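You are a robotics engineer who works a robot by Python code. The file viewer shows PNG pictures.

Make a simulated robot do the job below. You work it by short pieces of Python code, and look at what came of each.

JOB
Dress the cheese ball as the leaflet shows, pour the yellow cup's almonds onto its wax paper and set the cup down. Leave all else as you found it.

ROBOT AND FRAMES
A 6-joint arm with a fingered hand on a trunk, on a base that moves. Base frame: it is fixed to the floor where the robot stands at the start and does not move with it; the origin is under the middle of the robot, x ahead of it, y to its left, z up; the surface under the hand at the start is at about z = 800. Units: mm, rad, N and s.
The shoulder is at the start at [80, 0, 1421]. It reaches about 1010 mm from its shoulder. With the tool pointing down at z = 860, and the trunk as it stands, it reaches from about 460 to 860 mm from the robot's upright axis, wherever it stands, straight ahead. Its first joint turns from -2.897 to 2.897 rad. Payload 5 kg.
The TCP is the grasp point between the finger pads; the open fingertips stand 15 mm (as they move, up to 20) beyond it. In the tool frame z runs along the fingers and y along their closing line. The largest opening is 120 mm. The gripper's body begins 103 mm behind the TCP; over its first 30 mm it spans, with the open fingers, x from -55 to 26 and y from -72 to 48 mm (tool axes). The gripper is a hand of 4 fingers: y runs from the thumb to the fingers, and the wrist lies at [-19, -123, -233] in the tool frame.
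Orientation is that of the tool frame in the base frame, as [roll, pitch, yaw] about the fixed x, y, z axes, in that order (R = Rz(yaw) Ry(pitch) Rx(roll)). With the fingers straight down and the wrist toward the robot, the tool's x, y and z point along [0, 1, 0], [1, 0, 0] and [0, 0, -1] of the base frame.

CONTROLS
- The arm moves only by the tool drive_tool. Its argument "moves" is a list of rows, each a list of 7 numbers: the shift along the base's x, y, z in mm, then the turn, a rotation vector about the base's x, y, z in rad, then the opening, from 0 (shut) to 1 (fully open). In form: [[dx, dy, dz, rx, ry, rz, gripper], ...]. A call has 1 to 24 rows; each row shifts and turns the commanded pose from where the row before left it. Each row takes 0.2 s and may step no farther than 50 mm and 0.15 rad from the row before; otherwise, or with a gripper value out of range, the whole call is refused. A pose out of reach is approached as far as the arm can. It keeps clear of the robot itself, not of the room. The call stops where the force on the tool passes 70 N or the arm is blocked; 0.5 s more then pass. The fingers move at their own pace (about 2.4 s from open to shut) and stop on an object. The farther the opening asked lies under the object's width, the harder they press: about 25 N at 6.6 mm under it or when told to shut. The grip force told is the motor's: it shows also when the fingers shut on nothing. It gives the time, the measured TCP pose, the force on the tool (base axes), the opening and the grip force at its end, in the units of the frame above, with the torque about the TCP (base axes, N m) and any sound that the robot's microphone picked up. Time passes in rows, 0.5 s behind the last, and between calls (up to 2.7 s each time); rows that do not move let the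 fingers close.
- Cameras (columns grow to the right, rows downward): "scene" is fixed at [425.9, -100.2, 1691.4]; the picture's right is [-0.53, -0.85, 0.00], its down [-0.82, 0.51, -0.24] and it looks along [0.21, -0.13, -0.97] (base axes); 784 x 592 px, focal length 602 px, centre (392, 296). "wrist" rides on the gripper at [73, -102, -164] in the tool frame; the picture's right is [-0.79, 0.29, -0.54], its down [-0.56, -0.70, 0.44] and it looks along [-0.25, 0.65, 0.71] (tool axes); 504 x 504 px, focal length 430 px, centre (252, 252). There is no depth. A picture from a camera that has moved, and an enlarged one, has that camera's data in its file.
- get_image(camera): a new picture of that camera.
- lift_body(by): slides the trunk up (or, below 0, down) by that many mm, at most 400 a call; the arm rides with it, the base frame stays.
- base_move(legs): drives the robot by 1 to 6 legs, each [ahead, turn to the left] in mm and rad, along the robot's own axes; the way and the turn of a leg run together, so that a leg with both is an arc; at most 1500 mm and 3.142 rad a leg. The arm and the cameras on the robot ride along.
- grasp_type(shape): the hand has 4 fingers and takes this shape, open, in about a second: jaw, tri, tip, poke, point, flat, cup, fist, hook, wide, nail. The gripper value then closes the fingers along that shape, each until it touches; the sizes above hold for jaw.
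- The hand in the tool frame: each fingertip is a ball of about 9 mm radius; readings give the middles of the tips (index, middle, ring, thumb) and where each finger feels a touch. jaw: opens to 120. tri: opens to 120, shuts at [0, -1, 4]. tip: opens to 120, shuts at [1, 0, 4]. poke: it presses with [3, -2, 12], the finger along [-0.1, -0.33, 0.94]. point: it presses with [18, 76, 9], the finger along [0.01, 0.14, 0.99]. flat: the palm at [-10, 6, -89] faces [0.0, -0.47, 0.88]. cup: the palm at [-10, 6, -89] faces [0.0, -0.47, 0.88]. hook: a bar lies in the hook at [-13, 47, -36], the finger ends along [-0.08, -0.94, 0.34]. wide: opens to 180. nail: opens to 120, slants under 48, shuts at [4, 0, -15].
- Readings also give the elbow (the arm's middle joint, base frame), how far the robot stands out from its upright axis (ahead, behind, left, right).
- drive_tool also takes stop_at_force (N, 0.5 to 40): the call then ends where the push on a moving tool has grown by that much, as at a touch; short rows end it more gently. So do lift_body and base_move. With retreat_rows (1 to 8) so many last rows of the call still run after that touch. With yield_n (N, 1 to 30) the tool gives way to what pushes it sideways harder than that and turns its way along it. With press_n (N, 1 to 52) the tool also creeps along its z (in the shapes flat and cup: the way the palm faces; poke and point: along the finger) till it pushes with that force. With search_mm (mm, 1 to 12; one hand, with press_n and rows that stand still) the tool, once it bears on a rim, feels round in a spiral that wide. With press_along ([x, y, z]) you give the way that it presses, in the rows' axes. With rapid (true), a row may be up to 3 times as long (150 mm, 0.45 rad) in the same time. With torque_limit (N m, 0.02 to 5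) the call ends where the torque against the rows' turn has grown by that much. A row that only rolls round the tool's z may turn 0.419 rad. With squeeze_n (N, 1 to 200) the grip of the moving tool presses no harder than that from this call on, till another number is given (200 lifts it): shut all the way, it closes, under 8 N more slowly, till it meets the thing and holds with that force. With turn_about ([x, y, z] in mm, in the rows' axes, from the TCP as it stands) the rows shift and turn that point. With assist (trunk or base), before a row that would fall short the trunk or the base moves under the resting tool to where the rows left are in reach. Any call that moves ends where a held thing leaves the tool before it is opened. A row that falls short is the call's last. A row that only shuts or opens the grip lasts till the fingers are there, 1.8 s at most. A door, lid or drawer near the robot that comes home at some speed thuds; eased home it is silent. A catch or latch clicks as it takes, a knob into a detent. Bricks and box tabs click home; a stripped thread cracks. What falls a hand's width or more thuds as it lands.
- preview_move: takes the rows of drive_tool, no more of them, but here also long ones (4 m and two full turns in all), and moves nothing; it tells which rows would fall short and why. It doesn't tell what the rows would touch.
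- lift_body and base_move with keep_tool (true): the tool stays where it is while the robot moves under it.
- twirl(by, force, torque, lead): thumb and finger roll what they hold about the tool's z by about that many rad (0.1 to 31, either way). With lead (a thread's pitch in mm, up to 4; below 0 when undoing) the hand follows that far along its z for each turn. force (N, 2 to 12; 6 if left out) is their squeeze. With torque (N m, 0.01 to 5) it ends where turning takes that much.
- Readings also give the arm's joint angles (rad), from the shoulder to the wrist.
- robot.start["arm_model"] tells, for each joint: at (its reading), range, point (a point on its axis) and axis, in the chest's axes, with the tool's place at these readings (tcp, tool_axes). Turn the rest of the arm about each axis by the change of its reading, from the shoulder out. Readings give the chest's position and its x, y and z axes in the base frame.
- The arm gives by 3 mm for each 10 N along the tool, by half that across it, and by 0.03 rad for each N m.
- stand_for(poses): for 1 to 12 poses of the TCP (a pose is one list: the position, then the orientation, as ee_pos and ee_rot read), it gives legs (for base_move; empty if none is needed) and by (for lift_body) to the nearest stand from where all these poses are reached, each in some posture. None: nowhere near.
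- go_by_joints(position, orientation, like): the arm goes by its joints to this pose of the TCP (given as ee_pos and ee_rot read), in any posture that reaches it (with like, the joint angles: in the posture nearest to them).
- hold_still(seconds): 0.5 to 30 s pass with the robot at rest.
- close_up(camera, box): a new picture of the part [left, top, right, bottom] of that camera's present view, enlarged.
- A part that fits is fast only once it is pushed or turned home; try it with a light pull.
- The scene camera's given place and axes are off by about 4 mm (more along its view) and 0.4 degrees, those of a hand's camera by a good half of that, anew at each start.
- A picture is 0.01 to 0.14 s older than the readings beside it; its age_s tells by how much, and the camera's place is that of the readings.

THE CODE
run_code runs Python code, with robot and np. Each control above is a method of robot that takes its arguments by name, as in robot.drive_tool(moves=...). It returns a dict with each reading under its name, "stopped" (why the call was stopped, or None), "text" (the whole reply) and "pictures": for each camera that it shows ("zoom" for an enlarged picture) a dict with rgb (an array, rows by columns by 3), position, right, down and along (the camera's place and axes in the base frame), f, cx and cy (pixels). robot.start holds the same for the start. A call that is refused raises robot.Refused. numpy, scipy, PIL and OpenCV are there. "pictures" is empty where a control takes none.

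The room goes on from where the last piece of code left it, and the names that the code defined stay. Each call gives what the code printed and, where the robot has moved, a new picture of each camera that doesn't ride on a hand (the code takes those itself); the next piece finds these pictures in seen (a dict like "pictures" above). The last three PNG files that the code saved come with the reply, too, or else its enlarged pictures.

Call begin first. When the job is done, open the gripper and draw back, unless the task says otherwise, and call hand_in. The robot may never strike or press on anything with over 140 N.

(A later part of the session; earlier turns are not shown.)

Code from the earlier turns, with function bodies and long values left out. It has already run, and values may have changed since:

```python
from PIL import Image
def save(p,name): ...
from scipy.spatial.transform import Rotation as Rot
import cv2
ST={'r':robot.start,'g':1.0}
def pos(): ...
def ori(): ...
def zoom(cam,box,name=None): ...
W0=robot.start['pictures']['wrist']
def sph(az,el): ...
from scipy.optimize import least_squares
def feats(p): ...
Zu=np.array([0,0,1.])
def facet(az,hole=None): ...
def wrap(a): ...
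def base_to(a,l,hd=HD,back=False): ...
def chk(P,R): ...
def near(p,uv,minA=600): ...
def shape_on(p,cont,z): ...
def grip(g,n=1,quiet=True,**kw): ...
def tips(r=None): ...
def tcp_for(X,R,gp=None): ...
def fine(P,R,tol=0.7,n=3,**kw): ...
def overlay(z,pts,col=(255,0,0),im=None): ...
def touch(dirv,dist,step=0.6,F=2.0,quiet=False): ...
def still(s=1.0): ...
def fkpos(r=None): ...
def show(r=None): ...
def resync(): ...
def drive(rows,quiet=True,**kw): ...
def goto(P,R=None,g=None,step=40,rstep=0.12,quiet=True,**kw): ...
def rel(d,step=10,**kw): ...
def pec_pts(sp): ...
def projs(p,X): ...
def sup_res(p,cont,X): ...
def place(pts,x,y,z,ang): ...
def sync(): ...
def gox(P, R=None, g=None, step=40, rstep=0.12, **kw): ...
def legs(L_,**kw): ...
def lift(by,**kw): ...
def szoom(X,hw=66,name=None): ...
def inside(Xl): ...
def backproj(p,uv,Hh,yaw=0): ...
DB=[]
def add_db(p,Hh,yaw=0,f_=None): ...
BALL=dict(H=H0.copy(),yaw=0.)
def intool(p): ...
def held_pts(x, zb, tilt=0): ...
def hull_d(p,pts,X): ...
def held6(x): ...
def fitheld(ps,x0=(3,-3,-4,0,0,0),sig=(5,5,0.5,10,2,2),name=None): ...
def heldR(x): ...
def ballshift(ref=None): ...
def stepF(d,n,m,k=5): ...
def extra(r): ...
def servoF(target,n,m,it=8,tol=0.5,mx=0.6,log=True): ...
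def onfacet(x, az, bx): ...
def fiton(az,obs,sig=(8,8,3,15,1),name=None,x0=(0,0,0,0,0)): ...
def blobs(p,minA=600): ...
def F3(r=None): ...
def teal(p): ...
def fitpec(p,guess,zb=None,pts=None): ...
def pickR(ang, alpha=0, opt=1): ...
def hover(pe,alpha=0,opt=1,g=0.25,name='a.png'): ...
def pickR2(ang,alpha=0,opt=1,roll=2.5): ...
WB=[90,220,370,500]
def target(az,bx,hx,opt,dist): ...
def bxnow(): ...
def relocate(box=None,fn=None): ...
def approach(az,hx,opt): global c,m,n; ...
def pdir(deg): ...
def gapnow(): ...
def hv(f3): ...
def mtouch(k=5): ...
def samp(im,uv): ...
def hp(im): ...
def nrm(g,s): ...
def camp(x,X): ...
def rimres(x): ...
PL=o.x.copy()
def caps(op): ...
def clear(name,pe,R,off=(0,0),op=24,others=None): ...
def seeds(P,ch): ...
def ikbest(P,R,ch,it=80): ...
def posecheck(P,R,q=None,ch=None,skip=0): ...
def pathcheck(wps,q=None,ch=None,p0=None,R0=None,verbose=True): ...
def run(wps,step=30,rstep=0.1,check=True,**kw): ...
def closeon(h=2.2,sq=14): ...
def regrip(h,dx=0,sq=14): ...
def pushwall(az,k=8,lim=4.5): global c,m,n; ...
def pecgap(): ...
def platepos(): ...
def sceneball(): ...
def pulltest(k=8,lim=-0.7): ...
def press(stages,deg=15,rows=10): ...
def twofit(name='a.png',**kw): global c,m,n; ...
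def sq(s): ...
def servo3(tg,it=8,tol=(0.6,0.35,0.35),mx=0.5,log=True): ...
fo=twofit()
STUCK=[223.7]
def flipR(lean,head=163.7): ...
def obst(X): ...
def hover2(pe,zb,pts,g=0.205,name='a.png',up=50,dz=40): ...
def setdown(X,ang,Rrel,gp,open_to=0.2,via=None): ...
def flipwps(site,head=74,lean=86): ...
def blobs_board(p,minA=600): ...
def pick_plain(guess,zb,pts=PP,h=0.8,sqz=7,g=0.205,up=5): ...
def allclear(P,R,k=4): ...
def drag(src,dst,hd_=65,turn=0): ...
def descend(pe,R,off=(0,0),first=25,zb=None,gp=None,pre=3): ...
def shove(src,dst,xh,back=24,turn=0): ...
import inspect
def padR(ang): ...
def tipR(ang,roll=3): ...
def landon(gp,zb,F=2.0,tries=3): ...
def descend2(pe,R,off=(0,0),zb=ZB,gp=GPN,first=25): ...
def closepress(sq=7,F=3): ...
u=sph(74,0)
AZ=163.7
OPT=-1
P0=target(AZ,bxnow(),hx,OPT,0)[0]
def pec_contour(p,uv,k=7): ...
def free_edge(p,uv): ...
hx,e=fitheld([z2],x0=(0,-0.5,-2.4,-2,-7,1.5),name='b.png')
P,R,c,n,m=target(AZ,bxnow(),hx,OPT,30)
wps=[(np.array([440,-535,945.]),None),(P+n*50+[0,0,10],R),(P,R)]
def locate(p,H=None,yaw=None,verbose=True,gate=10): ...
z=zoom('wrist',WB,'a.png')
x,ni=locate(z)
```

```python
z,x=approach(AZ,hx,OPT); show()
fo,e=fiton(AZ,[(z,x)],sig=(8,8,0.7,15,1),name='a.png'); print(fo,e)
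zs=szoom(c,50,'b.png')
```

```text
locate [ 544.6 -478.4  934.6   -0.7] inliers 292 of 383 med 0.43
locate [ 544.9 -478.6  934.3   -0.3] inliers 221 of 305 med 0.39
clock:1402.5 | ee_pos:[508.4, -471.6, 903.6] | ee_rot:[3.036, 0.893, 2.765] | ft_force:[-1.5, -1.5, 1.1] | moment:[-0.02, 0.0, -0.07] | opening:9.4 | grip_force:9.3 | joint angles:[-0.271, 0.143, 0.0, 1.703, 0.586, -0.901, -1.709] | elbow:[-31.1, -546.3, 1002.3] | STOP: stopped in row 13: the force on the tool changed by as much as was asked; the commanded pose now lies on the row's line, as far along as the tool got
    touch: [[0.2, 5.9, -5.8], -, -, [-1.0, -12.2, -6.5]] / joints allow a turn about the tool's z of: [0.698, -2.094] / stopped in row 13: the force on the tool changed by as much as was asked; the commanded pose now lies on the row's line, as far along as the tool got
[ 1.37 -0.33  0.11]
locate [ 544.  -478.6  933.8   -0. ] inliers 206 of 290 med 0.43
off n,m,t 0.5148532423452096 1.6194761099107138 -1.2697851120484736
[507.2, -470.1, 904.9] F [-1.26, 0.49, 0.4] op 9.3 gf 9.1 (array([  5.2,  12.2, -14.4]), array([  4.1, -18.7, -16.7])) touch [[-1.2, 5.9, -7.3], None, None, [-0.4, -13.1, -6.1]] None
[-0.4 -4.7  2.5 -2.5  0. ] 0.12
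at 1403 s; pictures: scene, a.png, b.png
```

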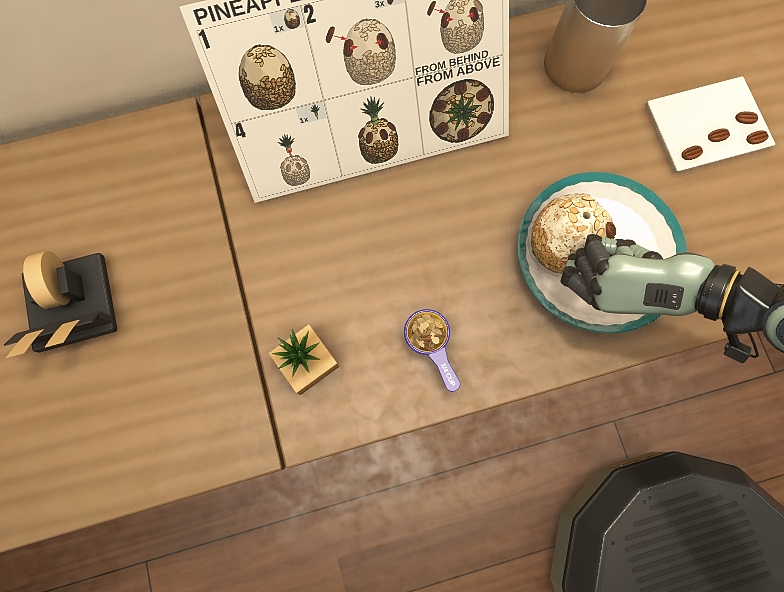

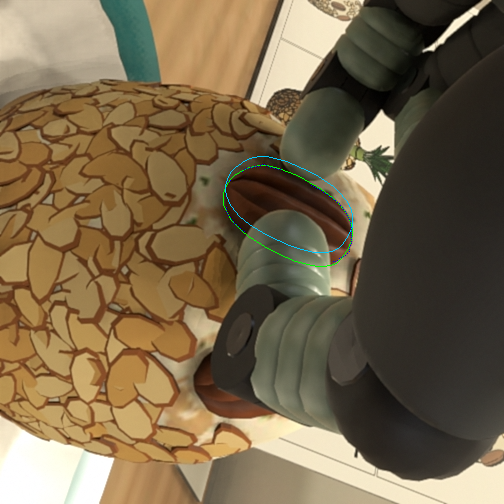

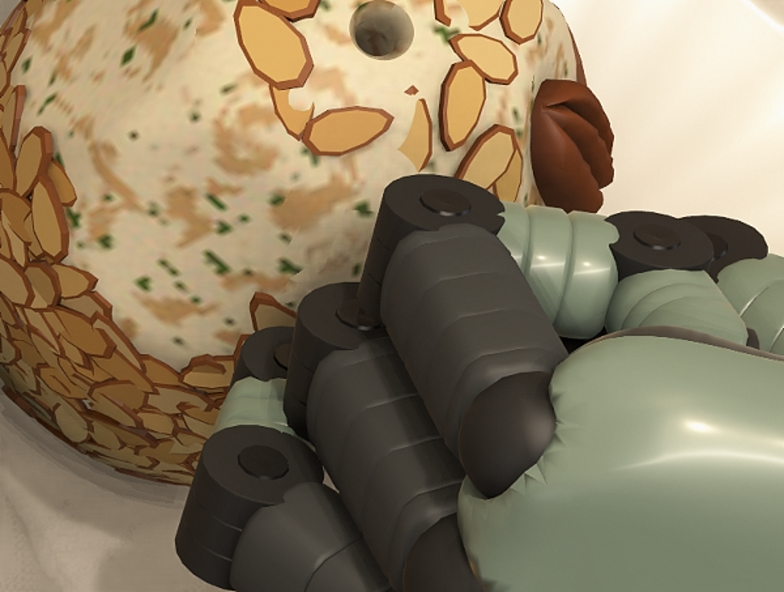

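```python
def ballaz(): 
    d=BALL['H'][:2]-PL[:2]; return round(float(np.linalg.norm(d)),1),round(float(np.degrees(np.arctan2(d[1],d[0]))%360),1)
def offs():
    d=pos()+ori().apply(hx[:3])-c; return np.array([d@n,d@m,d@np.cross(n,m)]).round(1)
def pushalong(hdg,k=4,lim=4.8,stp=1.0):
    global c,n,m
    for i in range(k):
        hd=sph(hdg,0); Fm=np.array(ST['r'].get('mean force',[0,0,1])); dz=np.clip((Fm[2]-1.4)/6,-.5,.5)
        r=drive([list(hd*stp+[0,0,dz/4])+[0,0,0,0]]*4+[[0,0,0,0,0,0,0]]*3); f3=F3()
        z,x=relocate(); c,n,m=facet(AZ+x[3],x[:3]); print(i,f3,hv(f3),'ball',ballaz(),'off',offs(),r['opening'])
        if .866*f3[0]-.5*f3[1]>lim or r['stopped']: break
    return z,x
z,x=pushalong(325,k=4); save(z,'a.png')
```

```text
locate [ 546.1 -479.9  932.8    1.8] inliers 214 of 275 med 0.41
0 [ 2.62 -1.51 -1.82] h 3.0 v 0.0 ball (58.8, 42.4) off [-0.3  2.  -1.2] 9.4
locate [ 548.8 -481.2  934.     3. ] inliers 216 of 302 med 0.44
1 [ 4.88 -0.46 -1.53] h 4.5 v 2.0 ball (60.0, 39.8) off [-0.1  2.  -0.7] 9.3
locate [ 551.2 -482.7  936.1    5.7] inliers 227 of 323 med 0.44
2 [ 6.17  0.46 -2.45] h 5.1 v 3.5 ball (61.0, 37.3) off [-3.6  1.6  0.9] 9.1
at 1408 s; pictures: scene, a.png
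```

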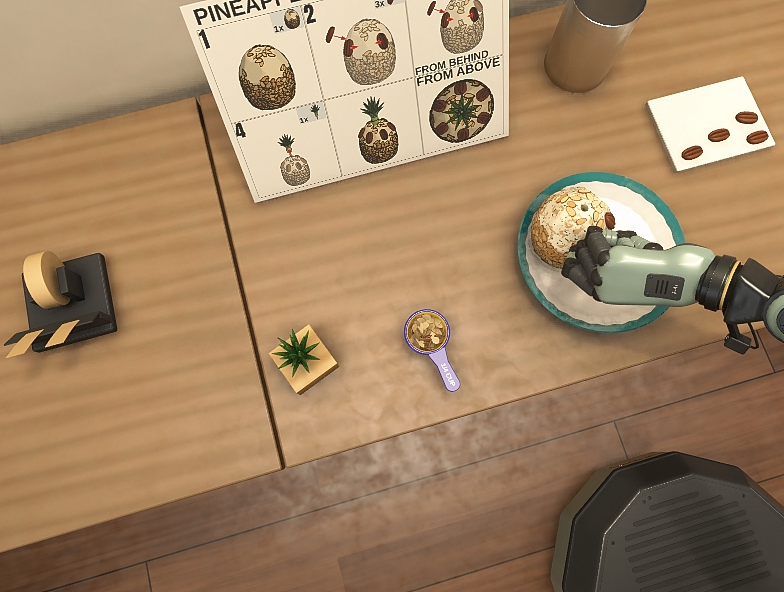

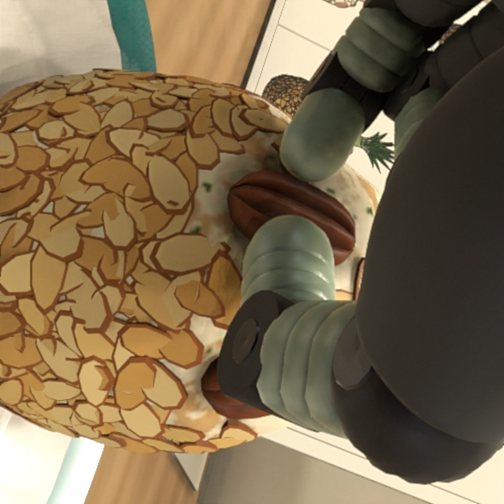

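```python
f3=servo3((0.6,0,0),it=6,mx=0.8,log=False); print(f3)
r=rel(n*7,step=1.0); r=still(1); show()
z,x=relocate(); c,n,m=facet(AZ+x[3],x[:3]); print(ballaz())
z2=zoom('wrist',[170,250,330,410]); hx2,e=fitheld([z2],x0=hx,name='b.png'); print(hx2,e); save(z2,'a.png')
```

```text
[0.705 0.967 0.078]
[513.0, -476.8, 906.3] F [0.18, 0.19, -0.12] op 9.2 gf 9.4 (array([  4.9,  11.9, -14.3]), array([  3. , -19.6, -15.6])) touch [[-0.2, 4.1, -6.9], None, None, [-0.9, -13.5, -6.0]] None
locate [ 549.9 -485.2  932.6    5.9] inliers 289 of 367 med 0.38
(58.4, 36.0)
[ 1.896 -3.384 -7.199 -0.896 -8.844 -3.505] 0.18
at 1420 s; pictures: scene, b.png, a.png
```

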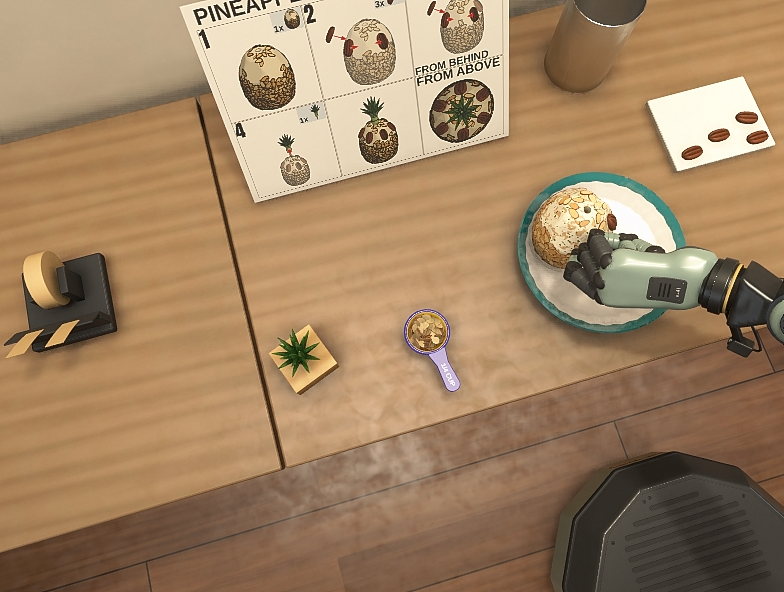

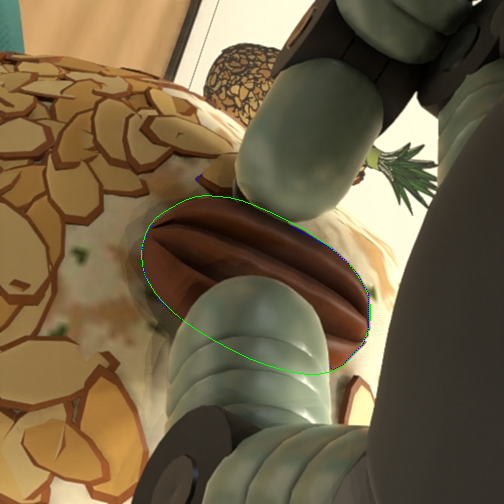

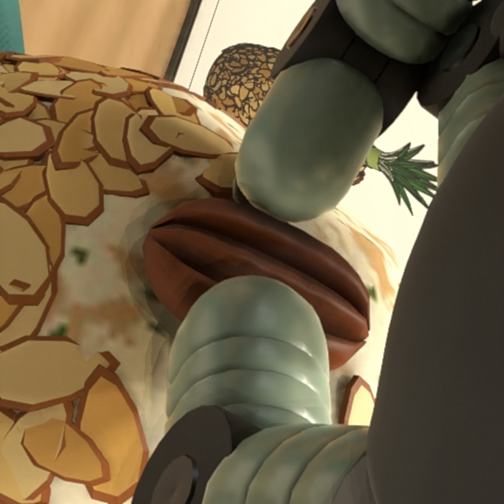

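```python
from scipy.ndimage import map_coordinates
def fullpx(p,uv): return np.c_[(uv[:,0]-p['cx'])/p['f']*W0['f']+252,(uv[:,1]-p['cy'])/p['f']*W0['f']+252]
def edges2(p,X,rng=2.6,wrist=True,N=90):
    h=cv2.convexHull(projs(p,X).astype(np.float32))[:,0,:]; h=np.vstack([h,h[:1]]); s=np.r_[0,np.cumsum(np.linalg.norm(np.diff(h,axis=0),axis=1))]
    tt=np.linspace(0,s[-1],N,endpoint=False); Q=np.c_[np.interp(tt,s,h[:,0]),np.interp(tt,s,h[:,1])]
    T=np.roll(Q,-2,0)-np.roll(Q,2,0); Nn=np.c_[T[:,1],-T[:,0]]; Nn/=np.linalg.norm(Nn,axis=1)[:,None]
    if ((Q-Q.mean(0))*Nn).sum()<0: Nn=-Nn
    im=cv2.GaussianBlur(p['rgb'].astype(np.float32),(0,0),0.8)+4; red=np.log(im[...,0]/im[...,1]); lum=np.log(im[...,1])
    px=p['f']/np.linalg.norm(X.mean(0)-p['position']); ds=np.arange(-rng*px,rng*px,0.5); out=[]
    for q_,n_ in zip(Q,Nn):
        L=q_+ds[:,None]*n_
        if wrist:
            F_=(fullpx(p,q_[None])[0]-[170,250])*504/160
            if np.linalg.norm(F_-[300,158])<76 or np.linalg.norm(F_-[249,np.clip(F_[1],350,500)])<92 or F_[0]>383: continue
        rr=map_coordinates(red,[L[:,1]-.5,L[:,0]-.5],order=1); ll=map_coordinates(lum,[L[:,1]-.5,L[:,0]-.5],order=1)
        k=max(2,int(0.5*px)); g=(rr[:-2*k]-rr[2*k:])+0.25*np.clip(ll[2*k:]-ll[:-2*k],0,1); g=g*(rr[:-2*k]>0.25)*(rr[2*k:]<0.36)
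        if g.max()>0.16:
            i=g.argmax(); w_=np.clip(g-0.6*g[i],0,None)*(np.abs(np.arange(len(g))-i)<2*k); out.append(q_+n_*(w_@ds[k:-k])/w_.sum())
    return np.array(out)
def drawfit(p,E,Xs,cols=((0,255,0),(0,200,255))):
    im=p['rgb'].copy()
    for X,cl in zip(Xs,cols): cv2.polylines(im,[cv2.convexHull(projs(p,X).astype(np.int32))],True,cl,1)
    for u,v in E: cv2.circle(im,(int(u),int(v)),1,(0,0,255),-1)
    return cv2.resize(im,(int(im.shape[1]*504/im.shape[0]),504))
def fitheld2(p,x0,sig=(5,5,0.25,10,2,1),name=None):
    q=intool(p); x0=np.array(x0,float); x=x0.copy()
    for rng in (3.5,1.8):
        E=edges2(q,held6(x),rng)
        o=least_squares(lambda x:np.r_[(x-x0)/sig*0.5,hull_d(q,E,held6(x))],x,loss='cauchy',f_scale=0.3); x=o.x
    if name: Image.fromarray(drawfit(q,E,[held6(x)])).save(name)
    return x.round(2),len(E),np.median(np.abs(o.fun)).round(2)
print(fitheld2(z2,hx,name='a.png'))
```

```text
(array([ 1.94, -3.84, -7.62, -3.83, -8.77,  1.82]), 47, np.float64(0.07))
at 1420 s; pictures: a.png
```

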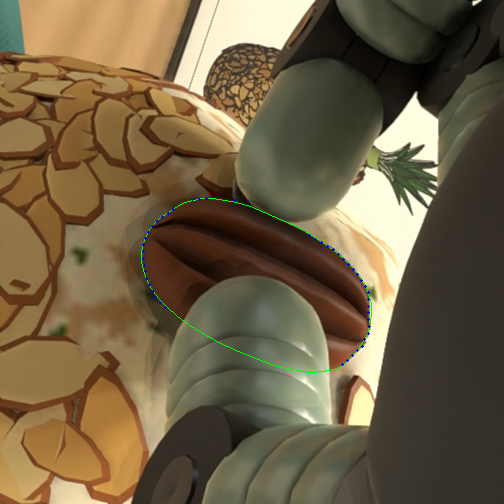

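```python
def fitheld2(p,x0,sig=(5,5,0.02,10,2,1),name=None):
    q=intool(p); x0=np.array(x0,float); x=np.r_[x0,0]
    for rng in (3.5,1.8):
        E=edges2(q,held6(x),rng)
        o=least_squares(lambda x:np.r_[(x[:6]-x0)/sig*0.5,x[6]*0.3,hull_d(q,E,held6(x))-x[6]],x,loss='soft_l1',f_scale=0.3); x=o.x
    if name: Image.fromarray(drawfit(q,E,[held6(x)])).save(name)
    print('held',x.round(2),len(E),np.median(np.abs(o.fun)).round(2)); return x[:6]
def fiton2(az,obs,sig=(8,8,0.02,15,1),name=None,x0=(0,0,0,0,0)):
    x=np.r_[np.array(x0,float),0]
    for rng in (4.5,2.2):
        E=[edges2(p,onfacet(x,az,bx),rng,wrist=wr_) for p,bx,wr_ in obs]
        f=lambda x:np.concatenate([hull_d(p,e,onfacet(x,az,bx))-x[5] for (p,bx,_),e in zip(obs,E) if len(e)]+[x[:5]/sig*0.5,[x[5]*0.3]])
        o=least_squares(f,x,loss='soft_l1',f_scale=0.3); x=o.x
    if name: Image.fromarray(np.hstack([drawfit(p,e,[onfacet(x,az,bx),onfacet(np.zeros(5),az,bx)]) for (p,bx,_),e in zip(obs,E)])).save(name)
    print('on flat m,t,n,spin,pitch',x.round(1),[len(e) for e in E],np.median(np.abs(o.fun)).round(2)); return x[:5]
hx=fitheld2(z2,[-0.9,0,-2.5,-3.6,-8.9,1.5],name='b.png')
z,x=approach(AZ,hx,OPT); show()
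z3=zoom('wrist',[170,250,330,410]); fo=fiton2(AZ,[(z3,x,True)],name='a.png')
```

```text
held [-0.41 -0.74 -2.5  -3.2  -8.27  1.46  0.55] 47 0.08
locate [ 549.7 -485.3  932.7    5.9] inliers 261 of 358 med 0.43
locate [ 549.  -485.9  933.6    5.9] inliers 238 of 316 med 0.44
clock:1427.4 | ee_pos:[514.3, -479.6, 901.2] | ee_rot:[3.04, 0.901, 2.875] | ft_force:[2.1, 0.9, -1.1] | moment:[0.01, 0.06, 0.03] | opening:9.3 | grip_force:9.3 | joint angles:[-0.208, 0.175, 0.0, 1.653, 0.735, -0.979, -1.892] | elbow:[-17.7, -552.4, 1004.3] | STOP: stopped in row 21: the force on the tool changed by as much as was asked; the commanded pose now lies on the row's line, as far along as the tool got
    touch: [[-0.1, 5.8, -5.4], -, -, [-0.7, -12.4, -6.9]] / joints allow a turn about the tool's z of: [0.873, -1.92] / stopped in row 21: the force on the tool changed by as much as was asked; the commanded pose now lies on the row's line, as far along as the tool got
[ 0.73 -0.21  0.04]
locate [ 548.7 -484.   933.2    6.1] inliers 174 of 254 med 0.46
off n,m,t -3.854835954586846 -0.2065708819798891 -2.522230642291519
[514.3, -479.5, 901.3] F [-0.72, 0.17, 0.18] op 9.4 gf 8.9 (array([  5.5,  13.4, -13.8]), array([  4.1, -18. , -15.8])) touch [[0.1, 5.7, -6.2], None, None, [-1.1, -10.3, -7.5]] None
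on flat m,t,n,spin,pitch [-1.5 -2.   0.  -3.1  0.2  0.3] [45] 0.09
at 1428 s; pictures: scene, b.png, a.png
```

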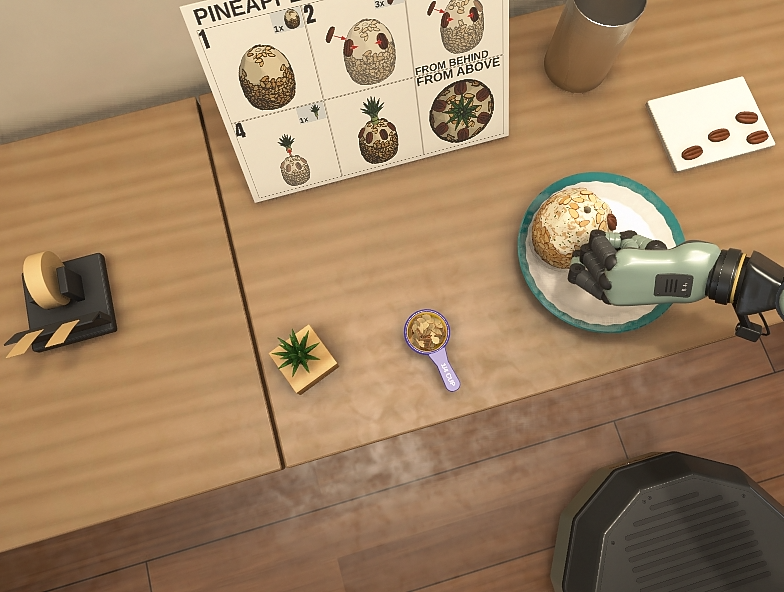

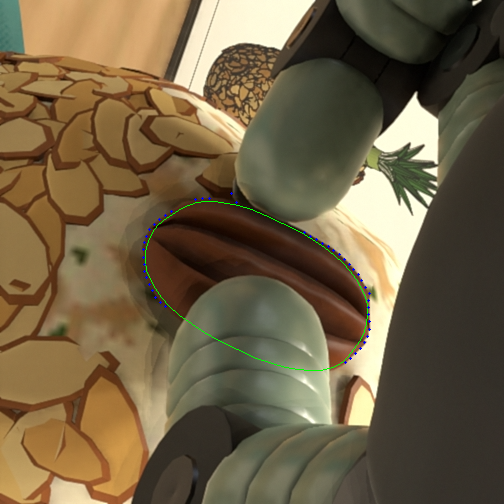

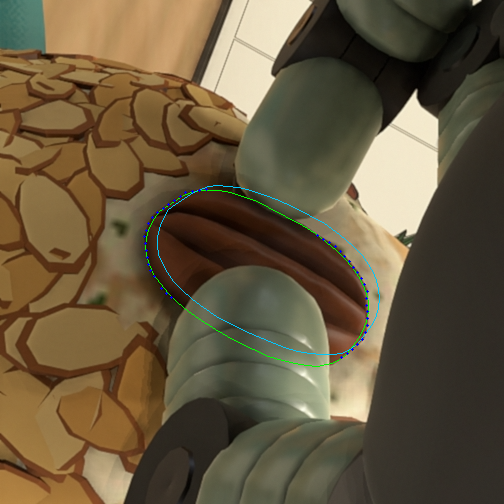

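```python
def rotabout(Pt,rv,shift=np.zeros(3),step=1.0):
    Rr=Rot.from_rotvec(rv); return gox(Pt+Rr.apply(ST['C']-Pt)+shift,Rr*ST['CR'],step=step,rstep=0.02)
def seat(name='a.png',scene=False):
    global c,n,m
    z,x=relocate(); c,n,m=facet(AZ+x[3],x[:3]); z3=zoom('wrist',[170,250,330,410]); obs=[(z3,x,True)]
    if scene:
        zs_=szoom(c); xs,ni=locate(zs_,H=x[:3]+[-1,7,8],verbose=True)
        if ni>40: obs.append((zs_,xs,False))
    return fiton2(AZ,obs,name=name,sig=(8,8,0.02 if len(obs)==1 else 2,15,1))
def nudge(fo,tg=(0.5,0),back=3):
    t=np.cross(n,m); r=rel(n*back,step=1)
    Pt=ST['C']+ST['CR'].apply(hx[:3]); rotabout(Pt,-n*np.radians(fo[3])*0.8,(tg[0]-fo[0])*m+(tg[1]-fo[1])*t); r=still(0.5)
    for i in range(3):
        r=touch(-n,7,step=0.35,F=2.0,quiet=True); r=still(1)
        if F3()[0]>0.7: break
    print(F3())
nudge(fo); fo=seat()
```

```text
clock:1433.6 | ee_pos:[515.0, -477.5, 903.0] | ee_rot:[3.103, 0.896, 2.94] | ft_force:[-0.7, -0.1, 1.3] | moment:[0.0, -0.04, 0.01] | opening:9.4 | grip_force:9.4 | joint angles:[-0.216, 0.188, 0.0, 1.658, 0.691, -1.014, -1.881] | elbow:[-13.4, -551.1, 1005.4] | STOP: stopped in row 11: the force on the tool changed by as much as was asked; the commanded pose now lies on the row's line, as far along as the tool got
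    touch: [[-0.2, 6.2, -6.3], -, -, [-2.3, -12.2, -6.8]] / joints allow a turn about the tool's z of: [0.873, -1.745] / stopped in row 11: the force on the tool changed by as much as was asked; the commanded pose now lies on the row's line, as far along as the tool got
clock:1435.5 | ee_pos:[514.7, -478.2, 904.7] | ee_rot:[3.103, 0.896, 2.94] | ft_force:[-2.0, 0.4, 1.0] | moment:[0.0, 0.02, -0.01] | opening:9.4 | grip_force:8.6 | joint angles:[-0.218, 0.188, 0.0, 1.662, 0.689, -1.014, -1.88] | elbow:[-13.4, -551.1, 1005.4] | STOP: stopped in row 2: the force on the tool changed by as much as was asked; the commanded pose now lies on the row's line, as far along as the tool got
    touch: [[-1.4, 5.6, -7.1], -, -, [-1.0, -13.5, -5.7]] / joints allow a turn about the tool's z of: [0.873, -1.745] / stopped in row 2: the force on the tool changed by as much as was asked; the commanded pose now lies on the row's line, as far along as the tool got
[ 1.61 -0.11 -0.14]
locate [ 549.9 -485.9  933.2    6.9] inliers 208 of 300 med 0.46
on flat m,t,n,spin,pitch [ 1.6 -0.5  0.   2.2  0.   0.3] [52] 0.08
at 1436 s; pictures: scene, a.png
```

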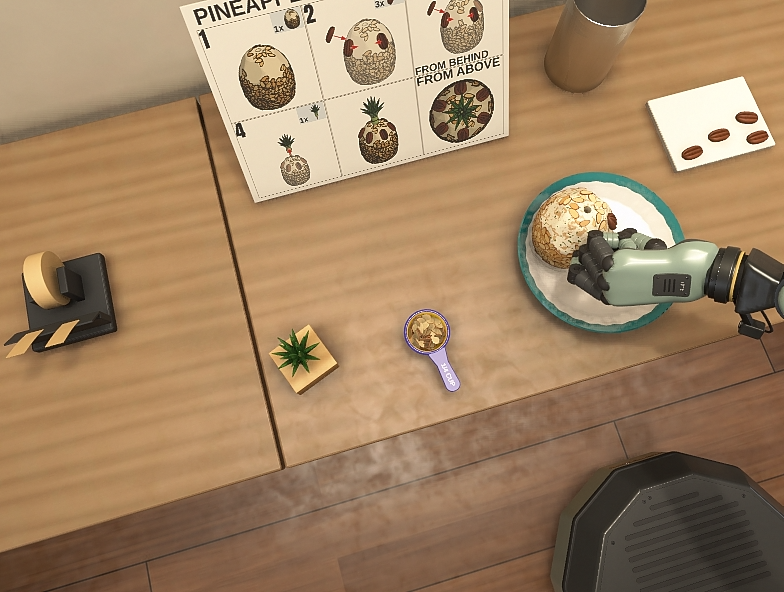

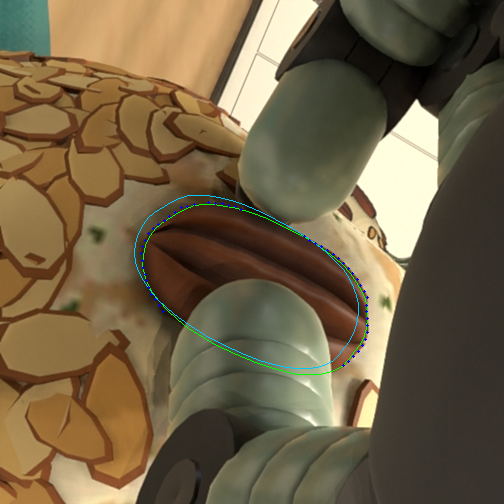

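```python
for Fn in (3,5,7):
    f3=servo3((Fn,0,0),it=7); print('->',f3.round(2),pos())
r=still(3); print(F3(),r['opening'],r['grip_force']); fo=seat(); print(ballaz())
```

```text
[0.36 0.   0.07] [ 1.18  0.06 -0.28] 8.8
    [ 0.45 -0.    0.05] [2.24 0.59 0.46] 9.4
    [ 0.19 -0.1  -0.08] [ 2.17  0.82 -0.07] 9.4
    [ 0.21 -0.14  0.  ] [2.36 1.03 0.45] 9.4
    [ 0.16 -0.17 -0.08] [ 2.95 -0.94 -0.77] 9.5
    [0.   0.16 0.13] [ 2.33 -0.59 -0.98] 9.5
    [0.17 0.1  0.16] [ 4.81 -0.19 -0.51] 9.8
-> [ 4.81 -0.19 -0.51] [ 513.6 -479.1  903.2]
    [ 0.   -0.    0.11] [ 4.98 -0.39 -0.4 ] 9.8
    [0.   0.07 0.07] [2.84 1.09 0.36] 9.7
    [ 0.5  -0.18 -0.06] [2.69 0.95 0.96] 9.7
    [ 0.5  -0.16 -0.16] [3.03 1.07 0.95] 9.7
    [ 0.49 -0.18 -0.16] [ 5.07  0.02 -0.17] 9.9
-> [ 5.07  0.02 -0.17] [ 513.8 -479.4  903.2]
    [ 0.46 -0.    0.1 ] [ 4.91 -0.05 -0.33] 9.9
    [0.5  0.   0.06] [ 5.26 -0.04 -0.58] 9.9
    [0.43 0.   0.1 ] [ 5.27  0.19 -0.62] 9.8
    [ 0.43 -0.    0.1 ] [ 6.64  0.76 -1.76] 10.2
    [ 0.   -0.13  0.29] [ 6.14  0.02 -2.05] 10.2
    [ 0.21 -0.    0.34] [ 6.66  0.25 -1.99] 10.2
    [ 0.   -0.04  0.33] [ 6.31 -0.09 -1.7 ] 10.2
-> [ 6.31 -0.09 -1.7 ] [ 516.  -480.   903.9]
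[ 6.12 -0.37 -1.69] 9.9 8.4
locate [ 551.6 -486.   932.7    8.5] inliers 227 of 322 med 0.42
on flat m,t,n,spin,pitch [ 1.4 -0.3  0.   0.2  0.   0.1] [50] 0.09
(59.4, 34.5)
at 1468 s; pictures: scene, a.png
```

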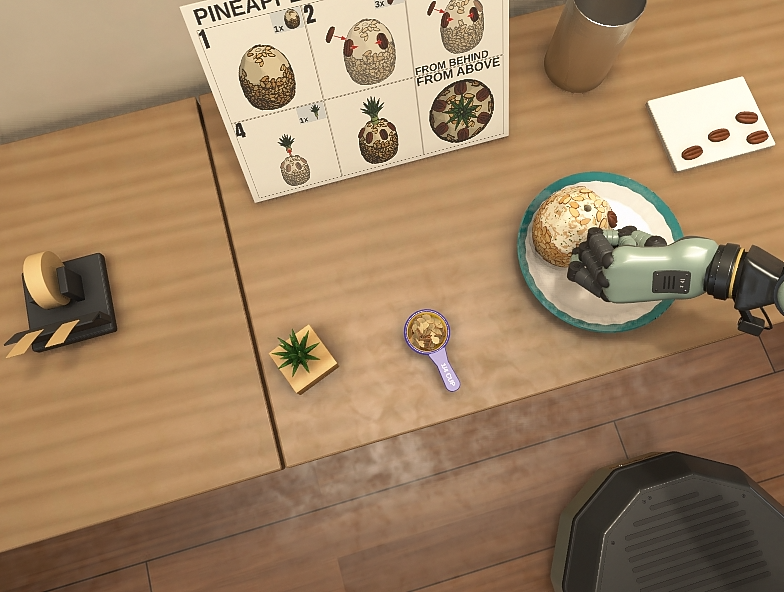

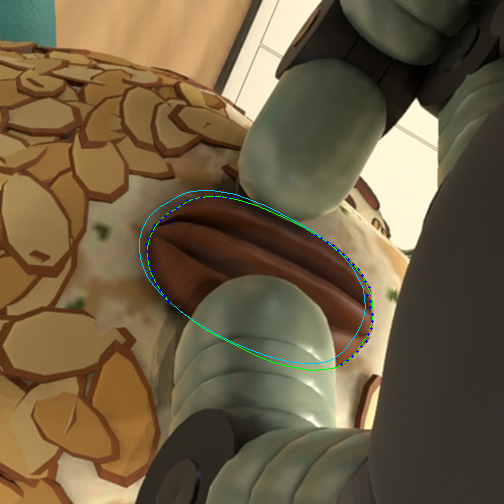

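```python
def follow():
    global c,n,m
    z,x=relocate(); c,n,m=facet(AZ+x[3],x[:3]); Rw=target(AZ,x,hx,OPT,0)[1]; rv=(Rw*ST['CR'].inv()).as_rotvec(); a=rv@m
    print('  turn about m',np.degrees(a).round(1),'about n',np.degrees(rv@n).round(1),'about t',np.degrees(rv@np.cross(n,m)).round(1),ballaz()); return rv
rv=follow()
Pt=ST['C']+ST['CR'].apply(hx[:3]); rotabout(Pt,Zu*np.radians(2.5))
f3=servo3((7,0,0),it=10,mx=0.6); print('->',f3.round(2),pos()); rv=follow()
```

```text
locate [ 551.6 -486.   932.7    8.6] inliers 216 of 283 med 0.41
  turn about m 2.6 about n -1.0 about t -0.3 (59.3, 34.5)
    [ 0.34 -0.04  0.31] [ 6.04  0.15 -1.22] 10.7
    [ 0.24 -0.    0.2 ] [ 6.2  -0.09 -1.41] 10.7
    [0.2  0.   0.24] [ 6.16  0.45 -1.49] 10.3
    [ 0.21 -0.08  0.25] [ 6.07  0.62 -1.57] 10.2
    [ 0.23 -0.1   0.26] [ 5.79  0.71 -1.7 ] 10.2
    [ 0.3  -0.12  0.28] [ 7.54  1.31 -1.02] 10.3
    [-0.13 -0.22  0.17] [ 7.55  1.32 -0.68] 10.3
    [-0.14 -0.22  0.11] [ 6.67  0.02 -1.09] 10.0
    [ 0.   -0.    0.18] [ 6.87  0.27 -1.38] 10.0
    [ 0.   -0.04  0.23] [ 6.48  0.14 -1.18] 10.0
-> [ 6.48  0.14 -1.18] [ 517.1 -482.8  904.4]
locate [ 551.4 -487.8  933.5   10.3] inliers 209 of 315 med 0.42
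  turn about m 1.9 about n -1.7 about t 0.1 (58.1, 33.1)
at 1483 s; pictures: scene, 1659_zoom.png, 1672_zoom.png
```

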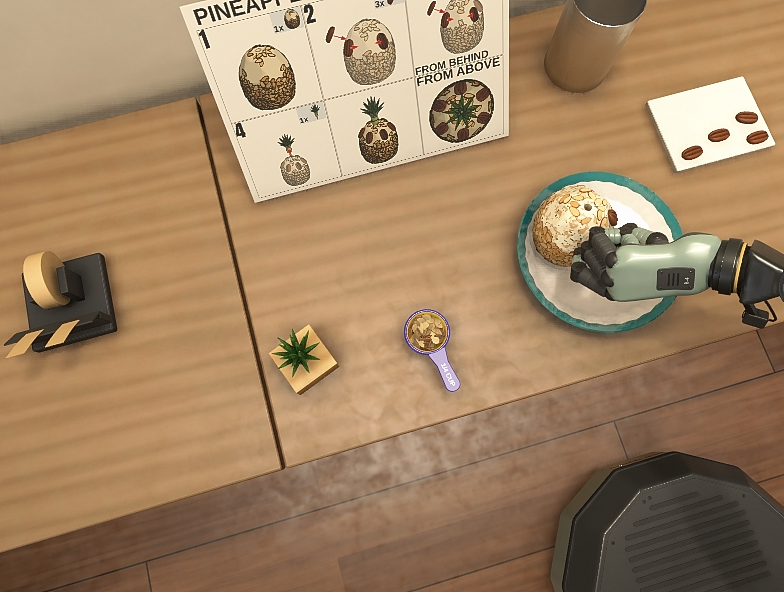

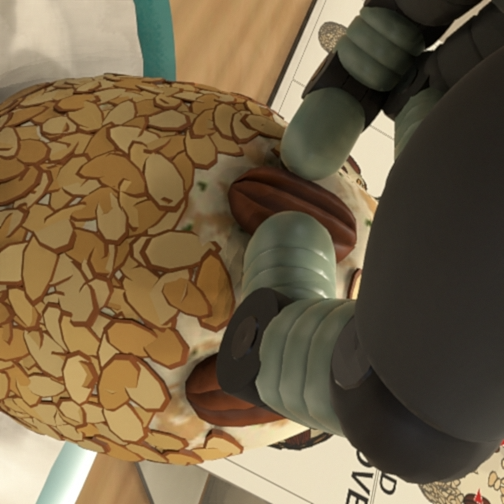

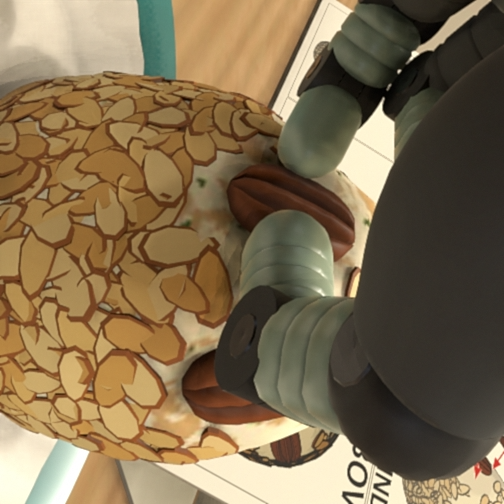

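```python
for k in range(2):
    Pt=ST['C']+ST['CR'].apply(hx[:3]); rotabout(Pt,Zu*np.clip(rv@m/0.866+0.01,-0.05,0.05))
    f3=servo3((7,0,0),it=9,mx=0.6,tol=(0.6,0.45,0.45)); print('->',f3.round(2),pos()); rv=follow()
    if abs(f3[2])<0.55 and abs(f3[1])<0.55 and f3[0]>6.3: break
r=still(3); print(F3(),r['opening'],r['grip_force']); fo=seat()
```

```text
[ 0.12 -0.05  0.33] [ 6.53  1.5  -1.17] 10.2
    [ 0.12 -0.25  0.2 ] [ 6.48  1.62 -0.89] 10.2
    [ 0.13 -0.27  0.15] [ 7.16 -0.01 -1.71] 10.3
    [-0.    0.    0.29] [ 6.95  0.62 -1.73] 10.2
    [ 0.   -0.1   0.29] [ 5.68  0.52 -1.04] 10.2
    [ 0.33 -0.09  0.17] [ 5.62  0.42 -1.12] 10.2
    [ 0.34 -0.07  0.19] [ 6.59  0.18 -1.51] 10.2
    [ 0.1  -0.    0.25] [ 6.4   0.06 -1.45] 10.2
    [ 0.15 -0.    0.24] [ 6.08  0.29 -1.27] 10.2
-> [ 6.08  0.29 -1.27] [ 518.9 -485.2  904.8]
locate [ 552.6 -488.7  931.8   12. ] inliers 189 of 284 med 0.42
  turn about m 0.9 about n -2.1 about t -0.1 (58.7, 31.8)
    [0.  0.  0.3] [ 6.07 -0.41 -1.9 ] 10.9
    [0.23 0.07 0.32] [ 5.77  0.01 -1.66] 10.9
    [ 0.31 -0.    0.28] [ 5.35  0.25 -0.78] 10.9
    [ 0.41 -0.    0.13] [ 7.26  1.3  -1.47] 11.3
    [-0.   -0.22  0.24] [ 5.43  0.61 -0.48] 11.2
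    [ 0.39 -0.1   0.08] [ 7.19  0.17 -1.99] 11.4
    [-0.   -0.    0.33] [ 6.54 -0.22 -1.75] 11.4
    [0.11 0.   0.29] [ 7.33  1.16 -2.08] 11.6
    [-0.   -0.19  0.35] [ 7.25  0.47 -1.86] 11.6
-> [ 7.25  0.47 -1.86] [ 519.2 -487.4  903.1]
locate [ 554.2 -489.7  933.    14.4] inliers 188 of 289 med 0.42
  turn about m 1.6 about n -1.8 about t -0.0 (59.6, 30.1)
[ 7.15  1.03 -1.44] 11.5 8.7
locate [ 554.1 -489.9  933.2   14.2] inliers 191 of 285 med 0.45
on flat m,t,n,spin,pitch [ 1.3 -0.3  0.   0.3  0.1  0.1] [47] 0.06
at 1514 s; pictures: scene, a.png
```

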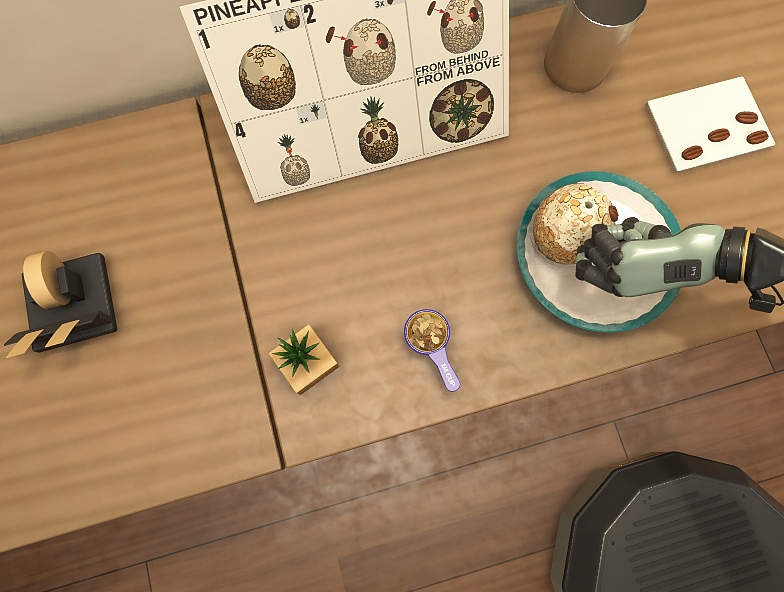

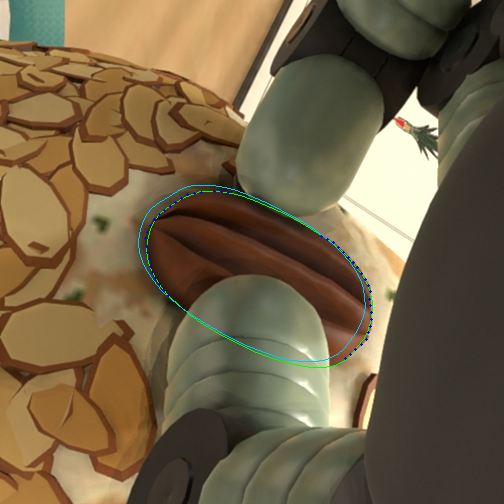

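```python
f3=servo3((5.2,0,0),it=10,mx=0.5,tol=(0.6,0.4,0.4)); print('->',f3.round(2)); r=still(3); print(F3())
def relax():
    for s in (6,3,1.5):
        r=drive([[0,0,0,0,0,0,0]]*5,squeeze_n=s); print(s,F3(),r['opening'],r['grip_force'])
relax(); z=zoom('wrist',[170,250,330,410],'a.png'); show()
```

```text
[-0.5  -0.18  0.28] [ 5.73  0.54 -0.5 ] 11.5
    [-0.13 -0.09  0.08] [ 5.7   0.36 -0.54] 11.5
    [-0.12 -0.06  0.09] [ 6.17 -0.04 -0.76] 10.7
    [-0.24  0.    0.13] [ 6.52 -0.2  -1.1 ] 10.7
    [-0.33  0.    0.18] [ 4.72 -1.14 -0.48] 10.4
    [0.12 0.19 0.08] [ 3.63 -0.65 -0.14] 9.9
    [0.39 0.11 0.  ] [ 4.48 -0.44 -0.35] 9.9
    [0.18 0.07 0.06] [ 4.29 -0.69 -0.15] 9.9
    [0.23 0.11 0.  ] [ 5.34  0.06 -0.34] 9.9
-> [ 5.34  0.06 -0.34]
[ 5.56  0.13 -0.35]
6 [ 5.13  0.2  -0.26] 10.3 6.7
3 [ 4.57 -0.01 -0.59] 10.4 3.4
1.5 [ 4.29 -0.33 -0.8 ] 11.3 2.1
[519.4, -489.9, 901.4] F [-3.91, -0.66, 1.86] op 11.3 gf 2.1 (array([  4.7,  13.4, -14.2]), array([  2.5, -19.6, -16.8])) touch [[0.6, 6.4, -8.2], None, None, [-0.3, -11.7, -8.6]] None
at 1533 s; pictures: scene, a.png
```

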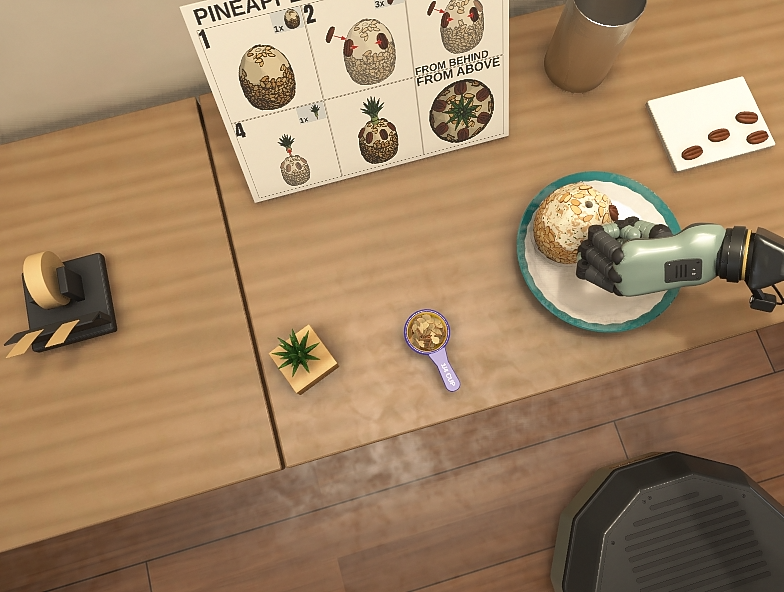

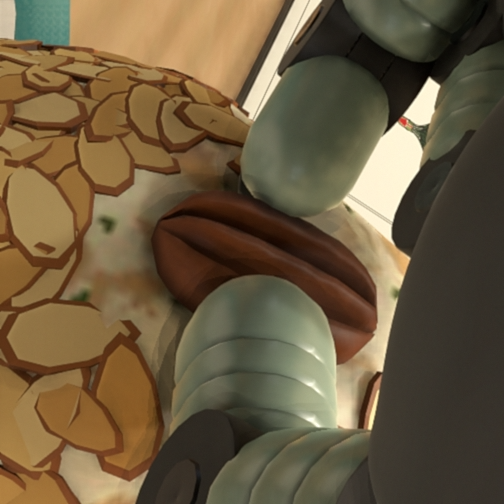

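```python
print(posecheck(pos(),ori()))
r=drive([[0,0,0,0,0,0,0.17]]*5); r=still(1); show(); z1=zoom('wrist',[170,250,330,410])
r=drive([[0,0,0,0,0,0,0.24]]*4); r=still(1); show(); z2=zoom('wrist',[170,250,330,410])
Image.fromarray(np.hstack([z1['rgb'],z2['rgb']])).save('a.png')
```

```text
(9, 'iDIP', 'ball')
[518.8, -490.0, 901.4] F [-0.25, 0.12, 0.06] op 22.0 gf 0.0 (array([  4.1,  19.6, -13.7]), array([  2.5, -20.8, -16. ])) touch None None
[518.8, -490.0, 901.4] F [-0.13, -0.01, 0.01] op 28.9 gf 0.1 (array([  3.8,  24.4, -14.7]), array([  3.4, -24.5, -16.4])) touch None None
at 1539 s; pictures: scene, a.png
```

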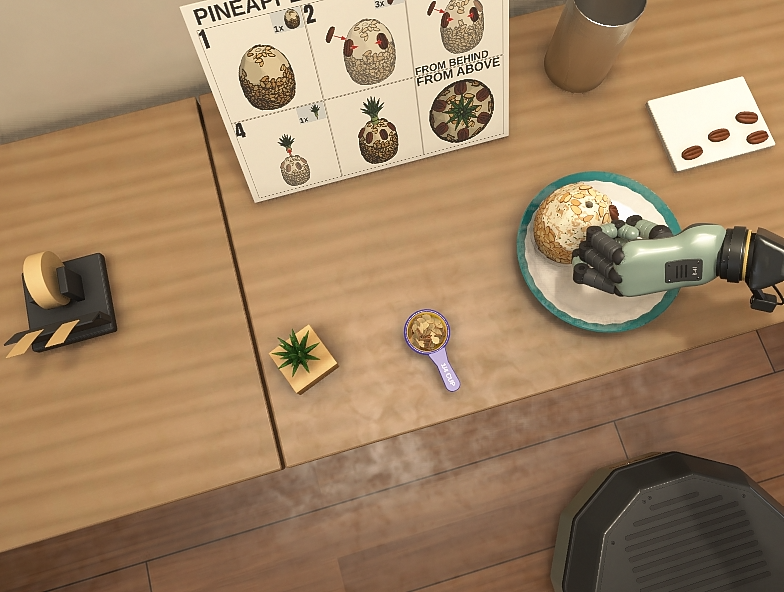

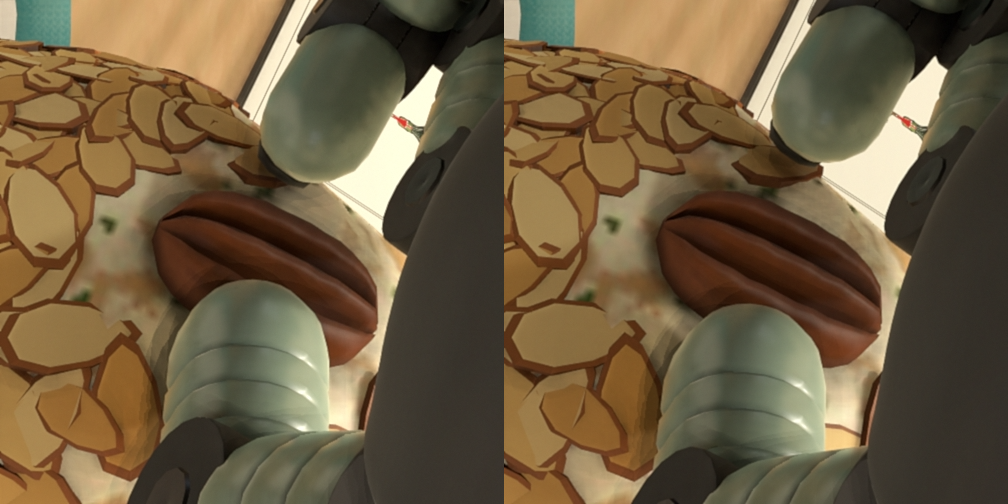

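```python
r=rel(n*6,step=1); r=rel(n*40,step=5); STUCK.append(163.7); r=drive([[0,0,0,0,0,0,0.24]],squeeze_n=10); r=still(0.5)
z,x=relocate(); c,n,m=facet(AZ+x[3],x[:3])
run([(ST['C']+n*40+[0,0,10],None),(np.array([400,-620,960.]),pickR(80))],step=25); r=still(0.5)
print(platepos()); zs=szoom(BALL['H']-[20,20,50],100); Image.fromarray(np.hstack([cv2.resize(z['rgb'],(592,592)),zs['rgb']])).save('a.png')
```

```text
locate [ 553.2 -490.8  933.2   14.3] inliers 370 of 464 med 0.41
 wp [ 449. -486.  954.] ok True margin 0.64 minJ2 0.10 jump 0.08 (68, 'iDIP', 'ball') [-0.13  0.1   0.    1.92  0.78 -1.27 -1.92]
 wp [ 400. -620.  960.] ok True margin 0.40 minJ2 0.05 jump 0.11 (80, 'iDIP', 'pec163') [-0.1   0.2   0.    2.05 -0.   -1.61 -0.  ]
[ 504.8 -518.9]
at 1550 s; pictures: scene, a.png
```

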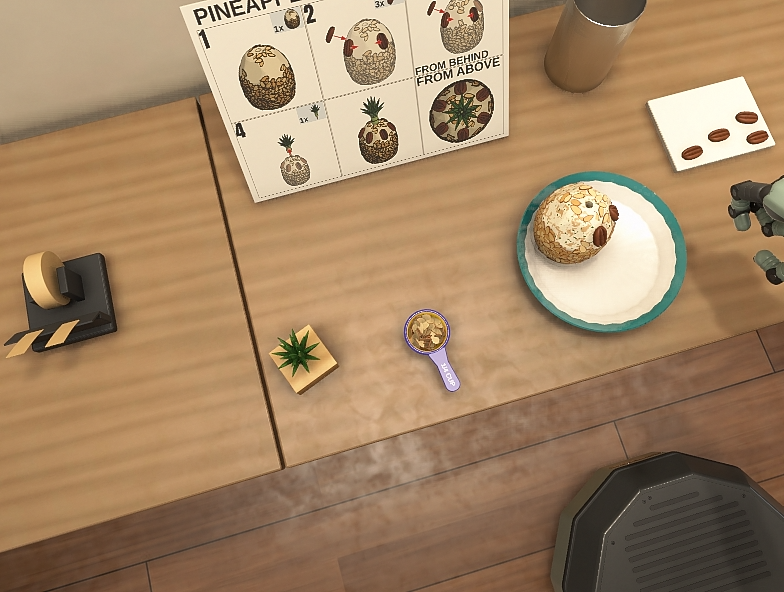

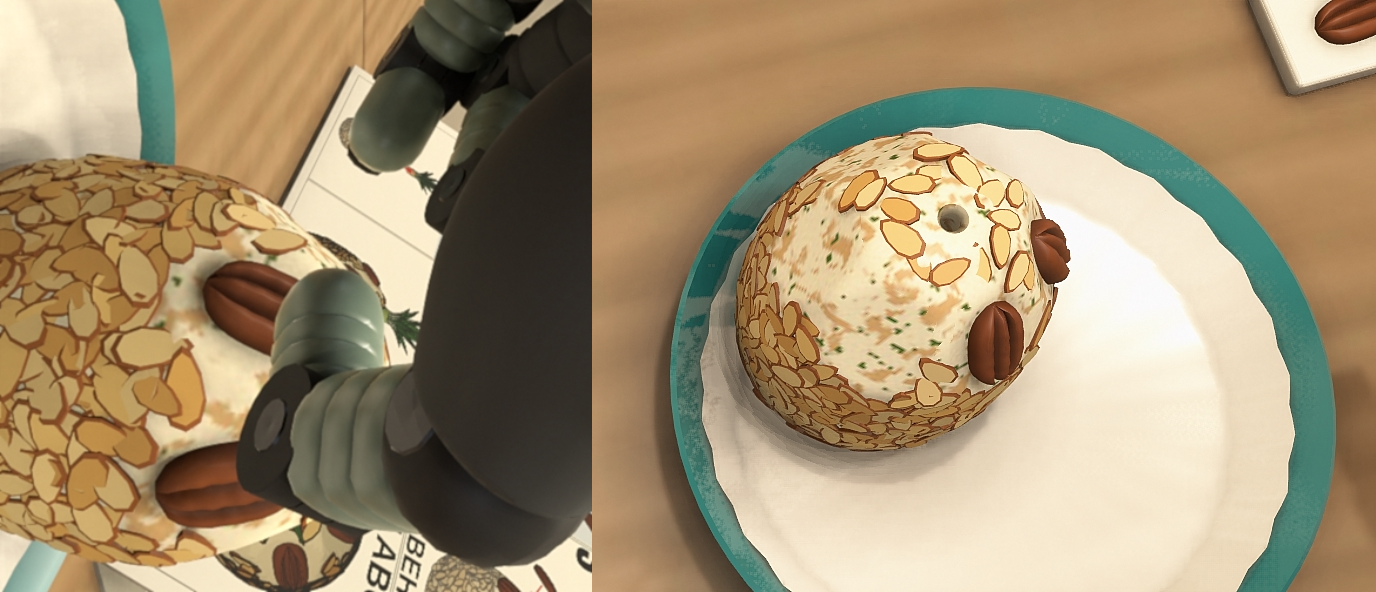

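```python
PL[:2]=[504.8,-518.9]; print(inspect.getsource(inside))
for dz in range(-125,1,10):
    rr=np.linspace(0,70,141); v=inside(np.c_[rr*np.cos(np.radians(74)),rr*np.sin(np.radians(74)),np.full(141,dz)]); print(934+dz,rr[v<0].max() if (v<0).any() else None,end=' | ')
print()
def pushplan(goal,lean=45,zc=856,g=0.2,gp=np.array([-3.,-0.7,-11.]),gap=10,xh=None):
    H=BALL['H']; d=np.r_[np.array(goal)-H[:2],0]; L_=np.linalg.norm(d); u=d/L_; hdg=np.degrees(np.arctan2(u[1],u[0]))%360
    R=pickR(hdg-180,lean,1) if xh is None else xh
    X0=np.r_[H[:2],zc]-u*(53+gap); P0=tcp_for(X0,R,gp); return R,P0,u,L_
goal=PL[:2]+55*sph(298,0)[:2]; R,P0,u,L_=pushplan(goal); print(goal,L_,u)
print(pathcheck([(np.array([470,-500,1010.]),pickR(74,20,1)),(P0+[0,0,130]-u*20,R),(P0-u*10,R),(P0,R)]))
print(chk(P0+u*(L_+10),R))
```

```text
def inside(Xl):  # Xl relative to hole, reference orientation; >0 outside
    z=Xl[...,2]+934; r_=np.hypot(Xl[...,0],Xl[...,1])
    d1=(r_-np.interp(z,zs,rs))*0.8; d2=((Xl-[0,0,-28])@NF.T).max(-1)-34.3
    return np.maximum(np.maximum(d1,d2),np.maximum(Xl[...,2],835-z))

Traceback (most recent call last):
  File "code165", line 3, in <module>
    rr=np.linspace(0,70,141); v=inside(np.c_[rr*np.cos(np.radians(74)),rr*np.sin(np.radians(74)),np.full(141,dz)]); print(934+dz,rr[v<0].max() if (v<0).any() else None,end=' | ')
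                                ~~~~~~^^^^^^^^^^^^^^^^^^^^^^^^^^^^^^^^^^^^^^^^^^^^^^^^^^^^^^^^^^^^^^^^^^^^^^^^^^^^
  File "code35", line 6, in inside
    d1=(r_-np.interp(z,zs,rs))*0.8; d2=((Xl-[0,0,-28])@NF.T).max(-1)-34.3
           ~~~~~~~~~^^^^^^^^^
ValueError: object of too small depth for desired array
at 1550 s; pictures: none, as the robot has not moved
```

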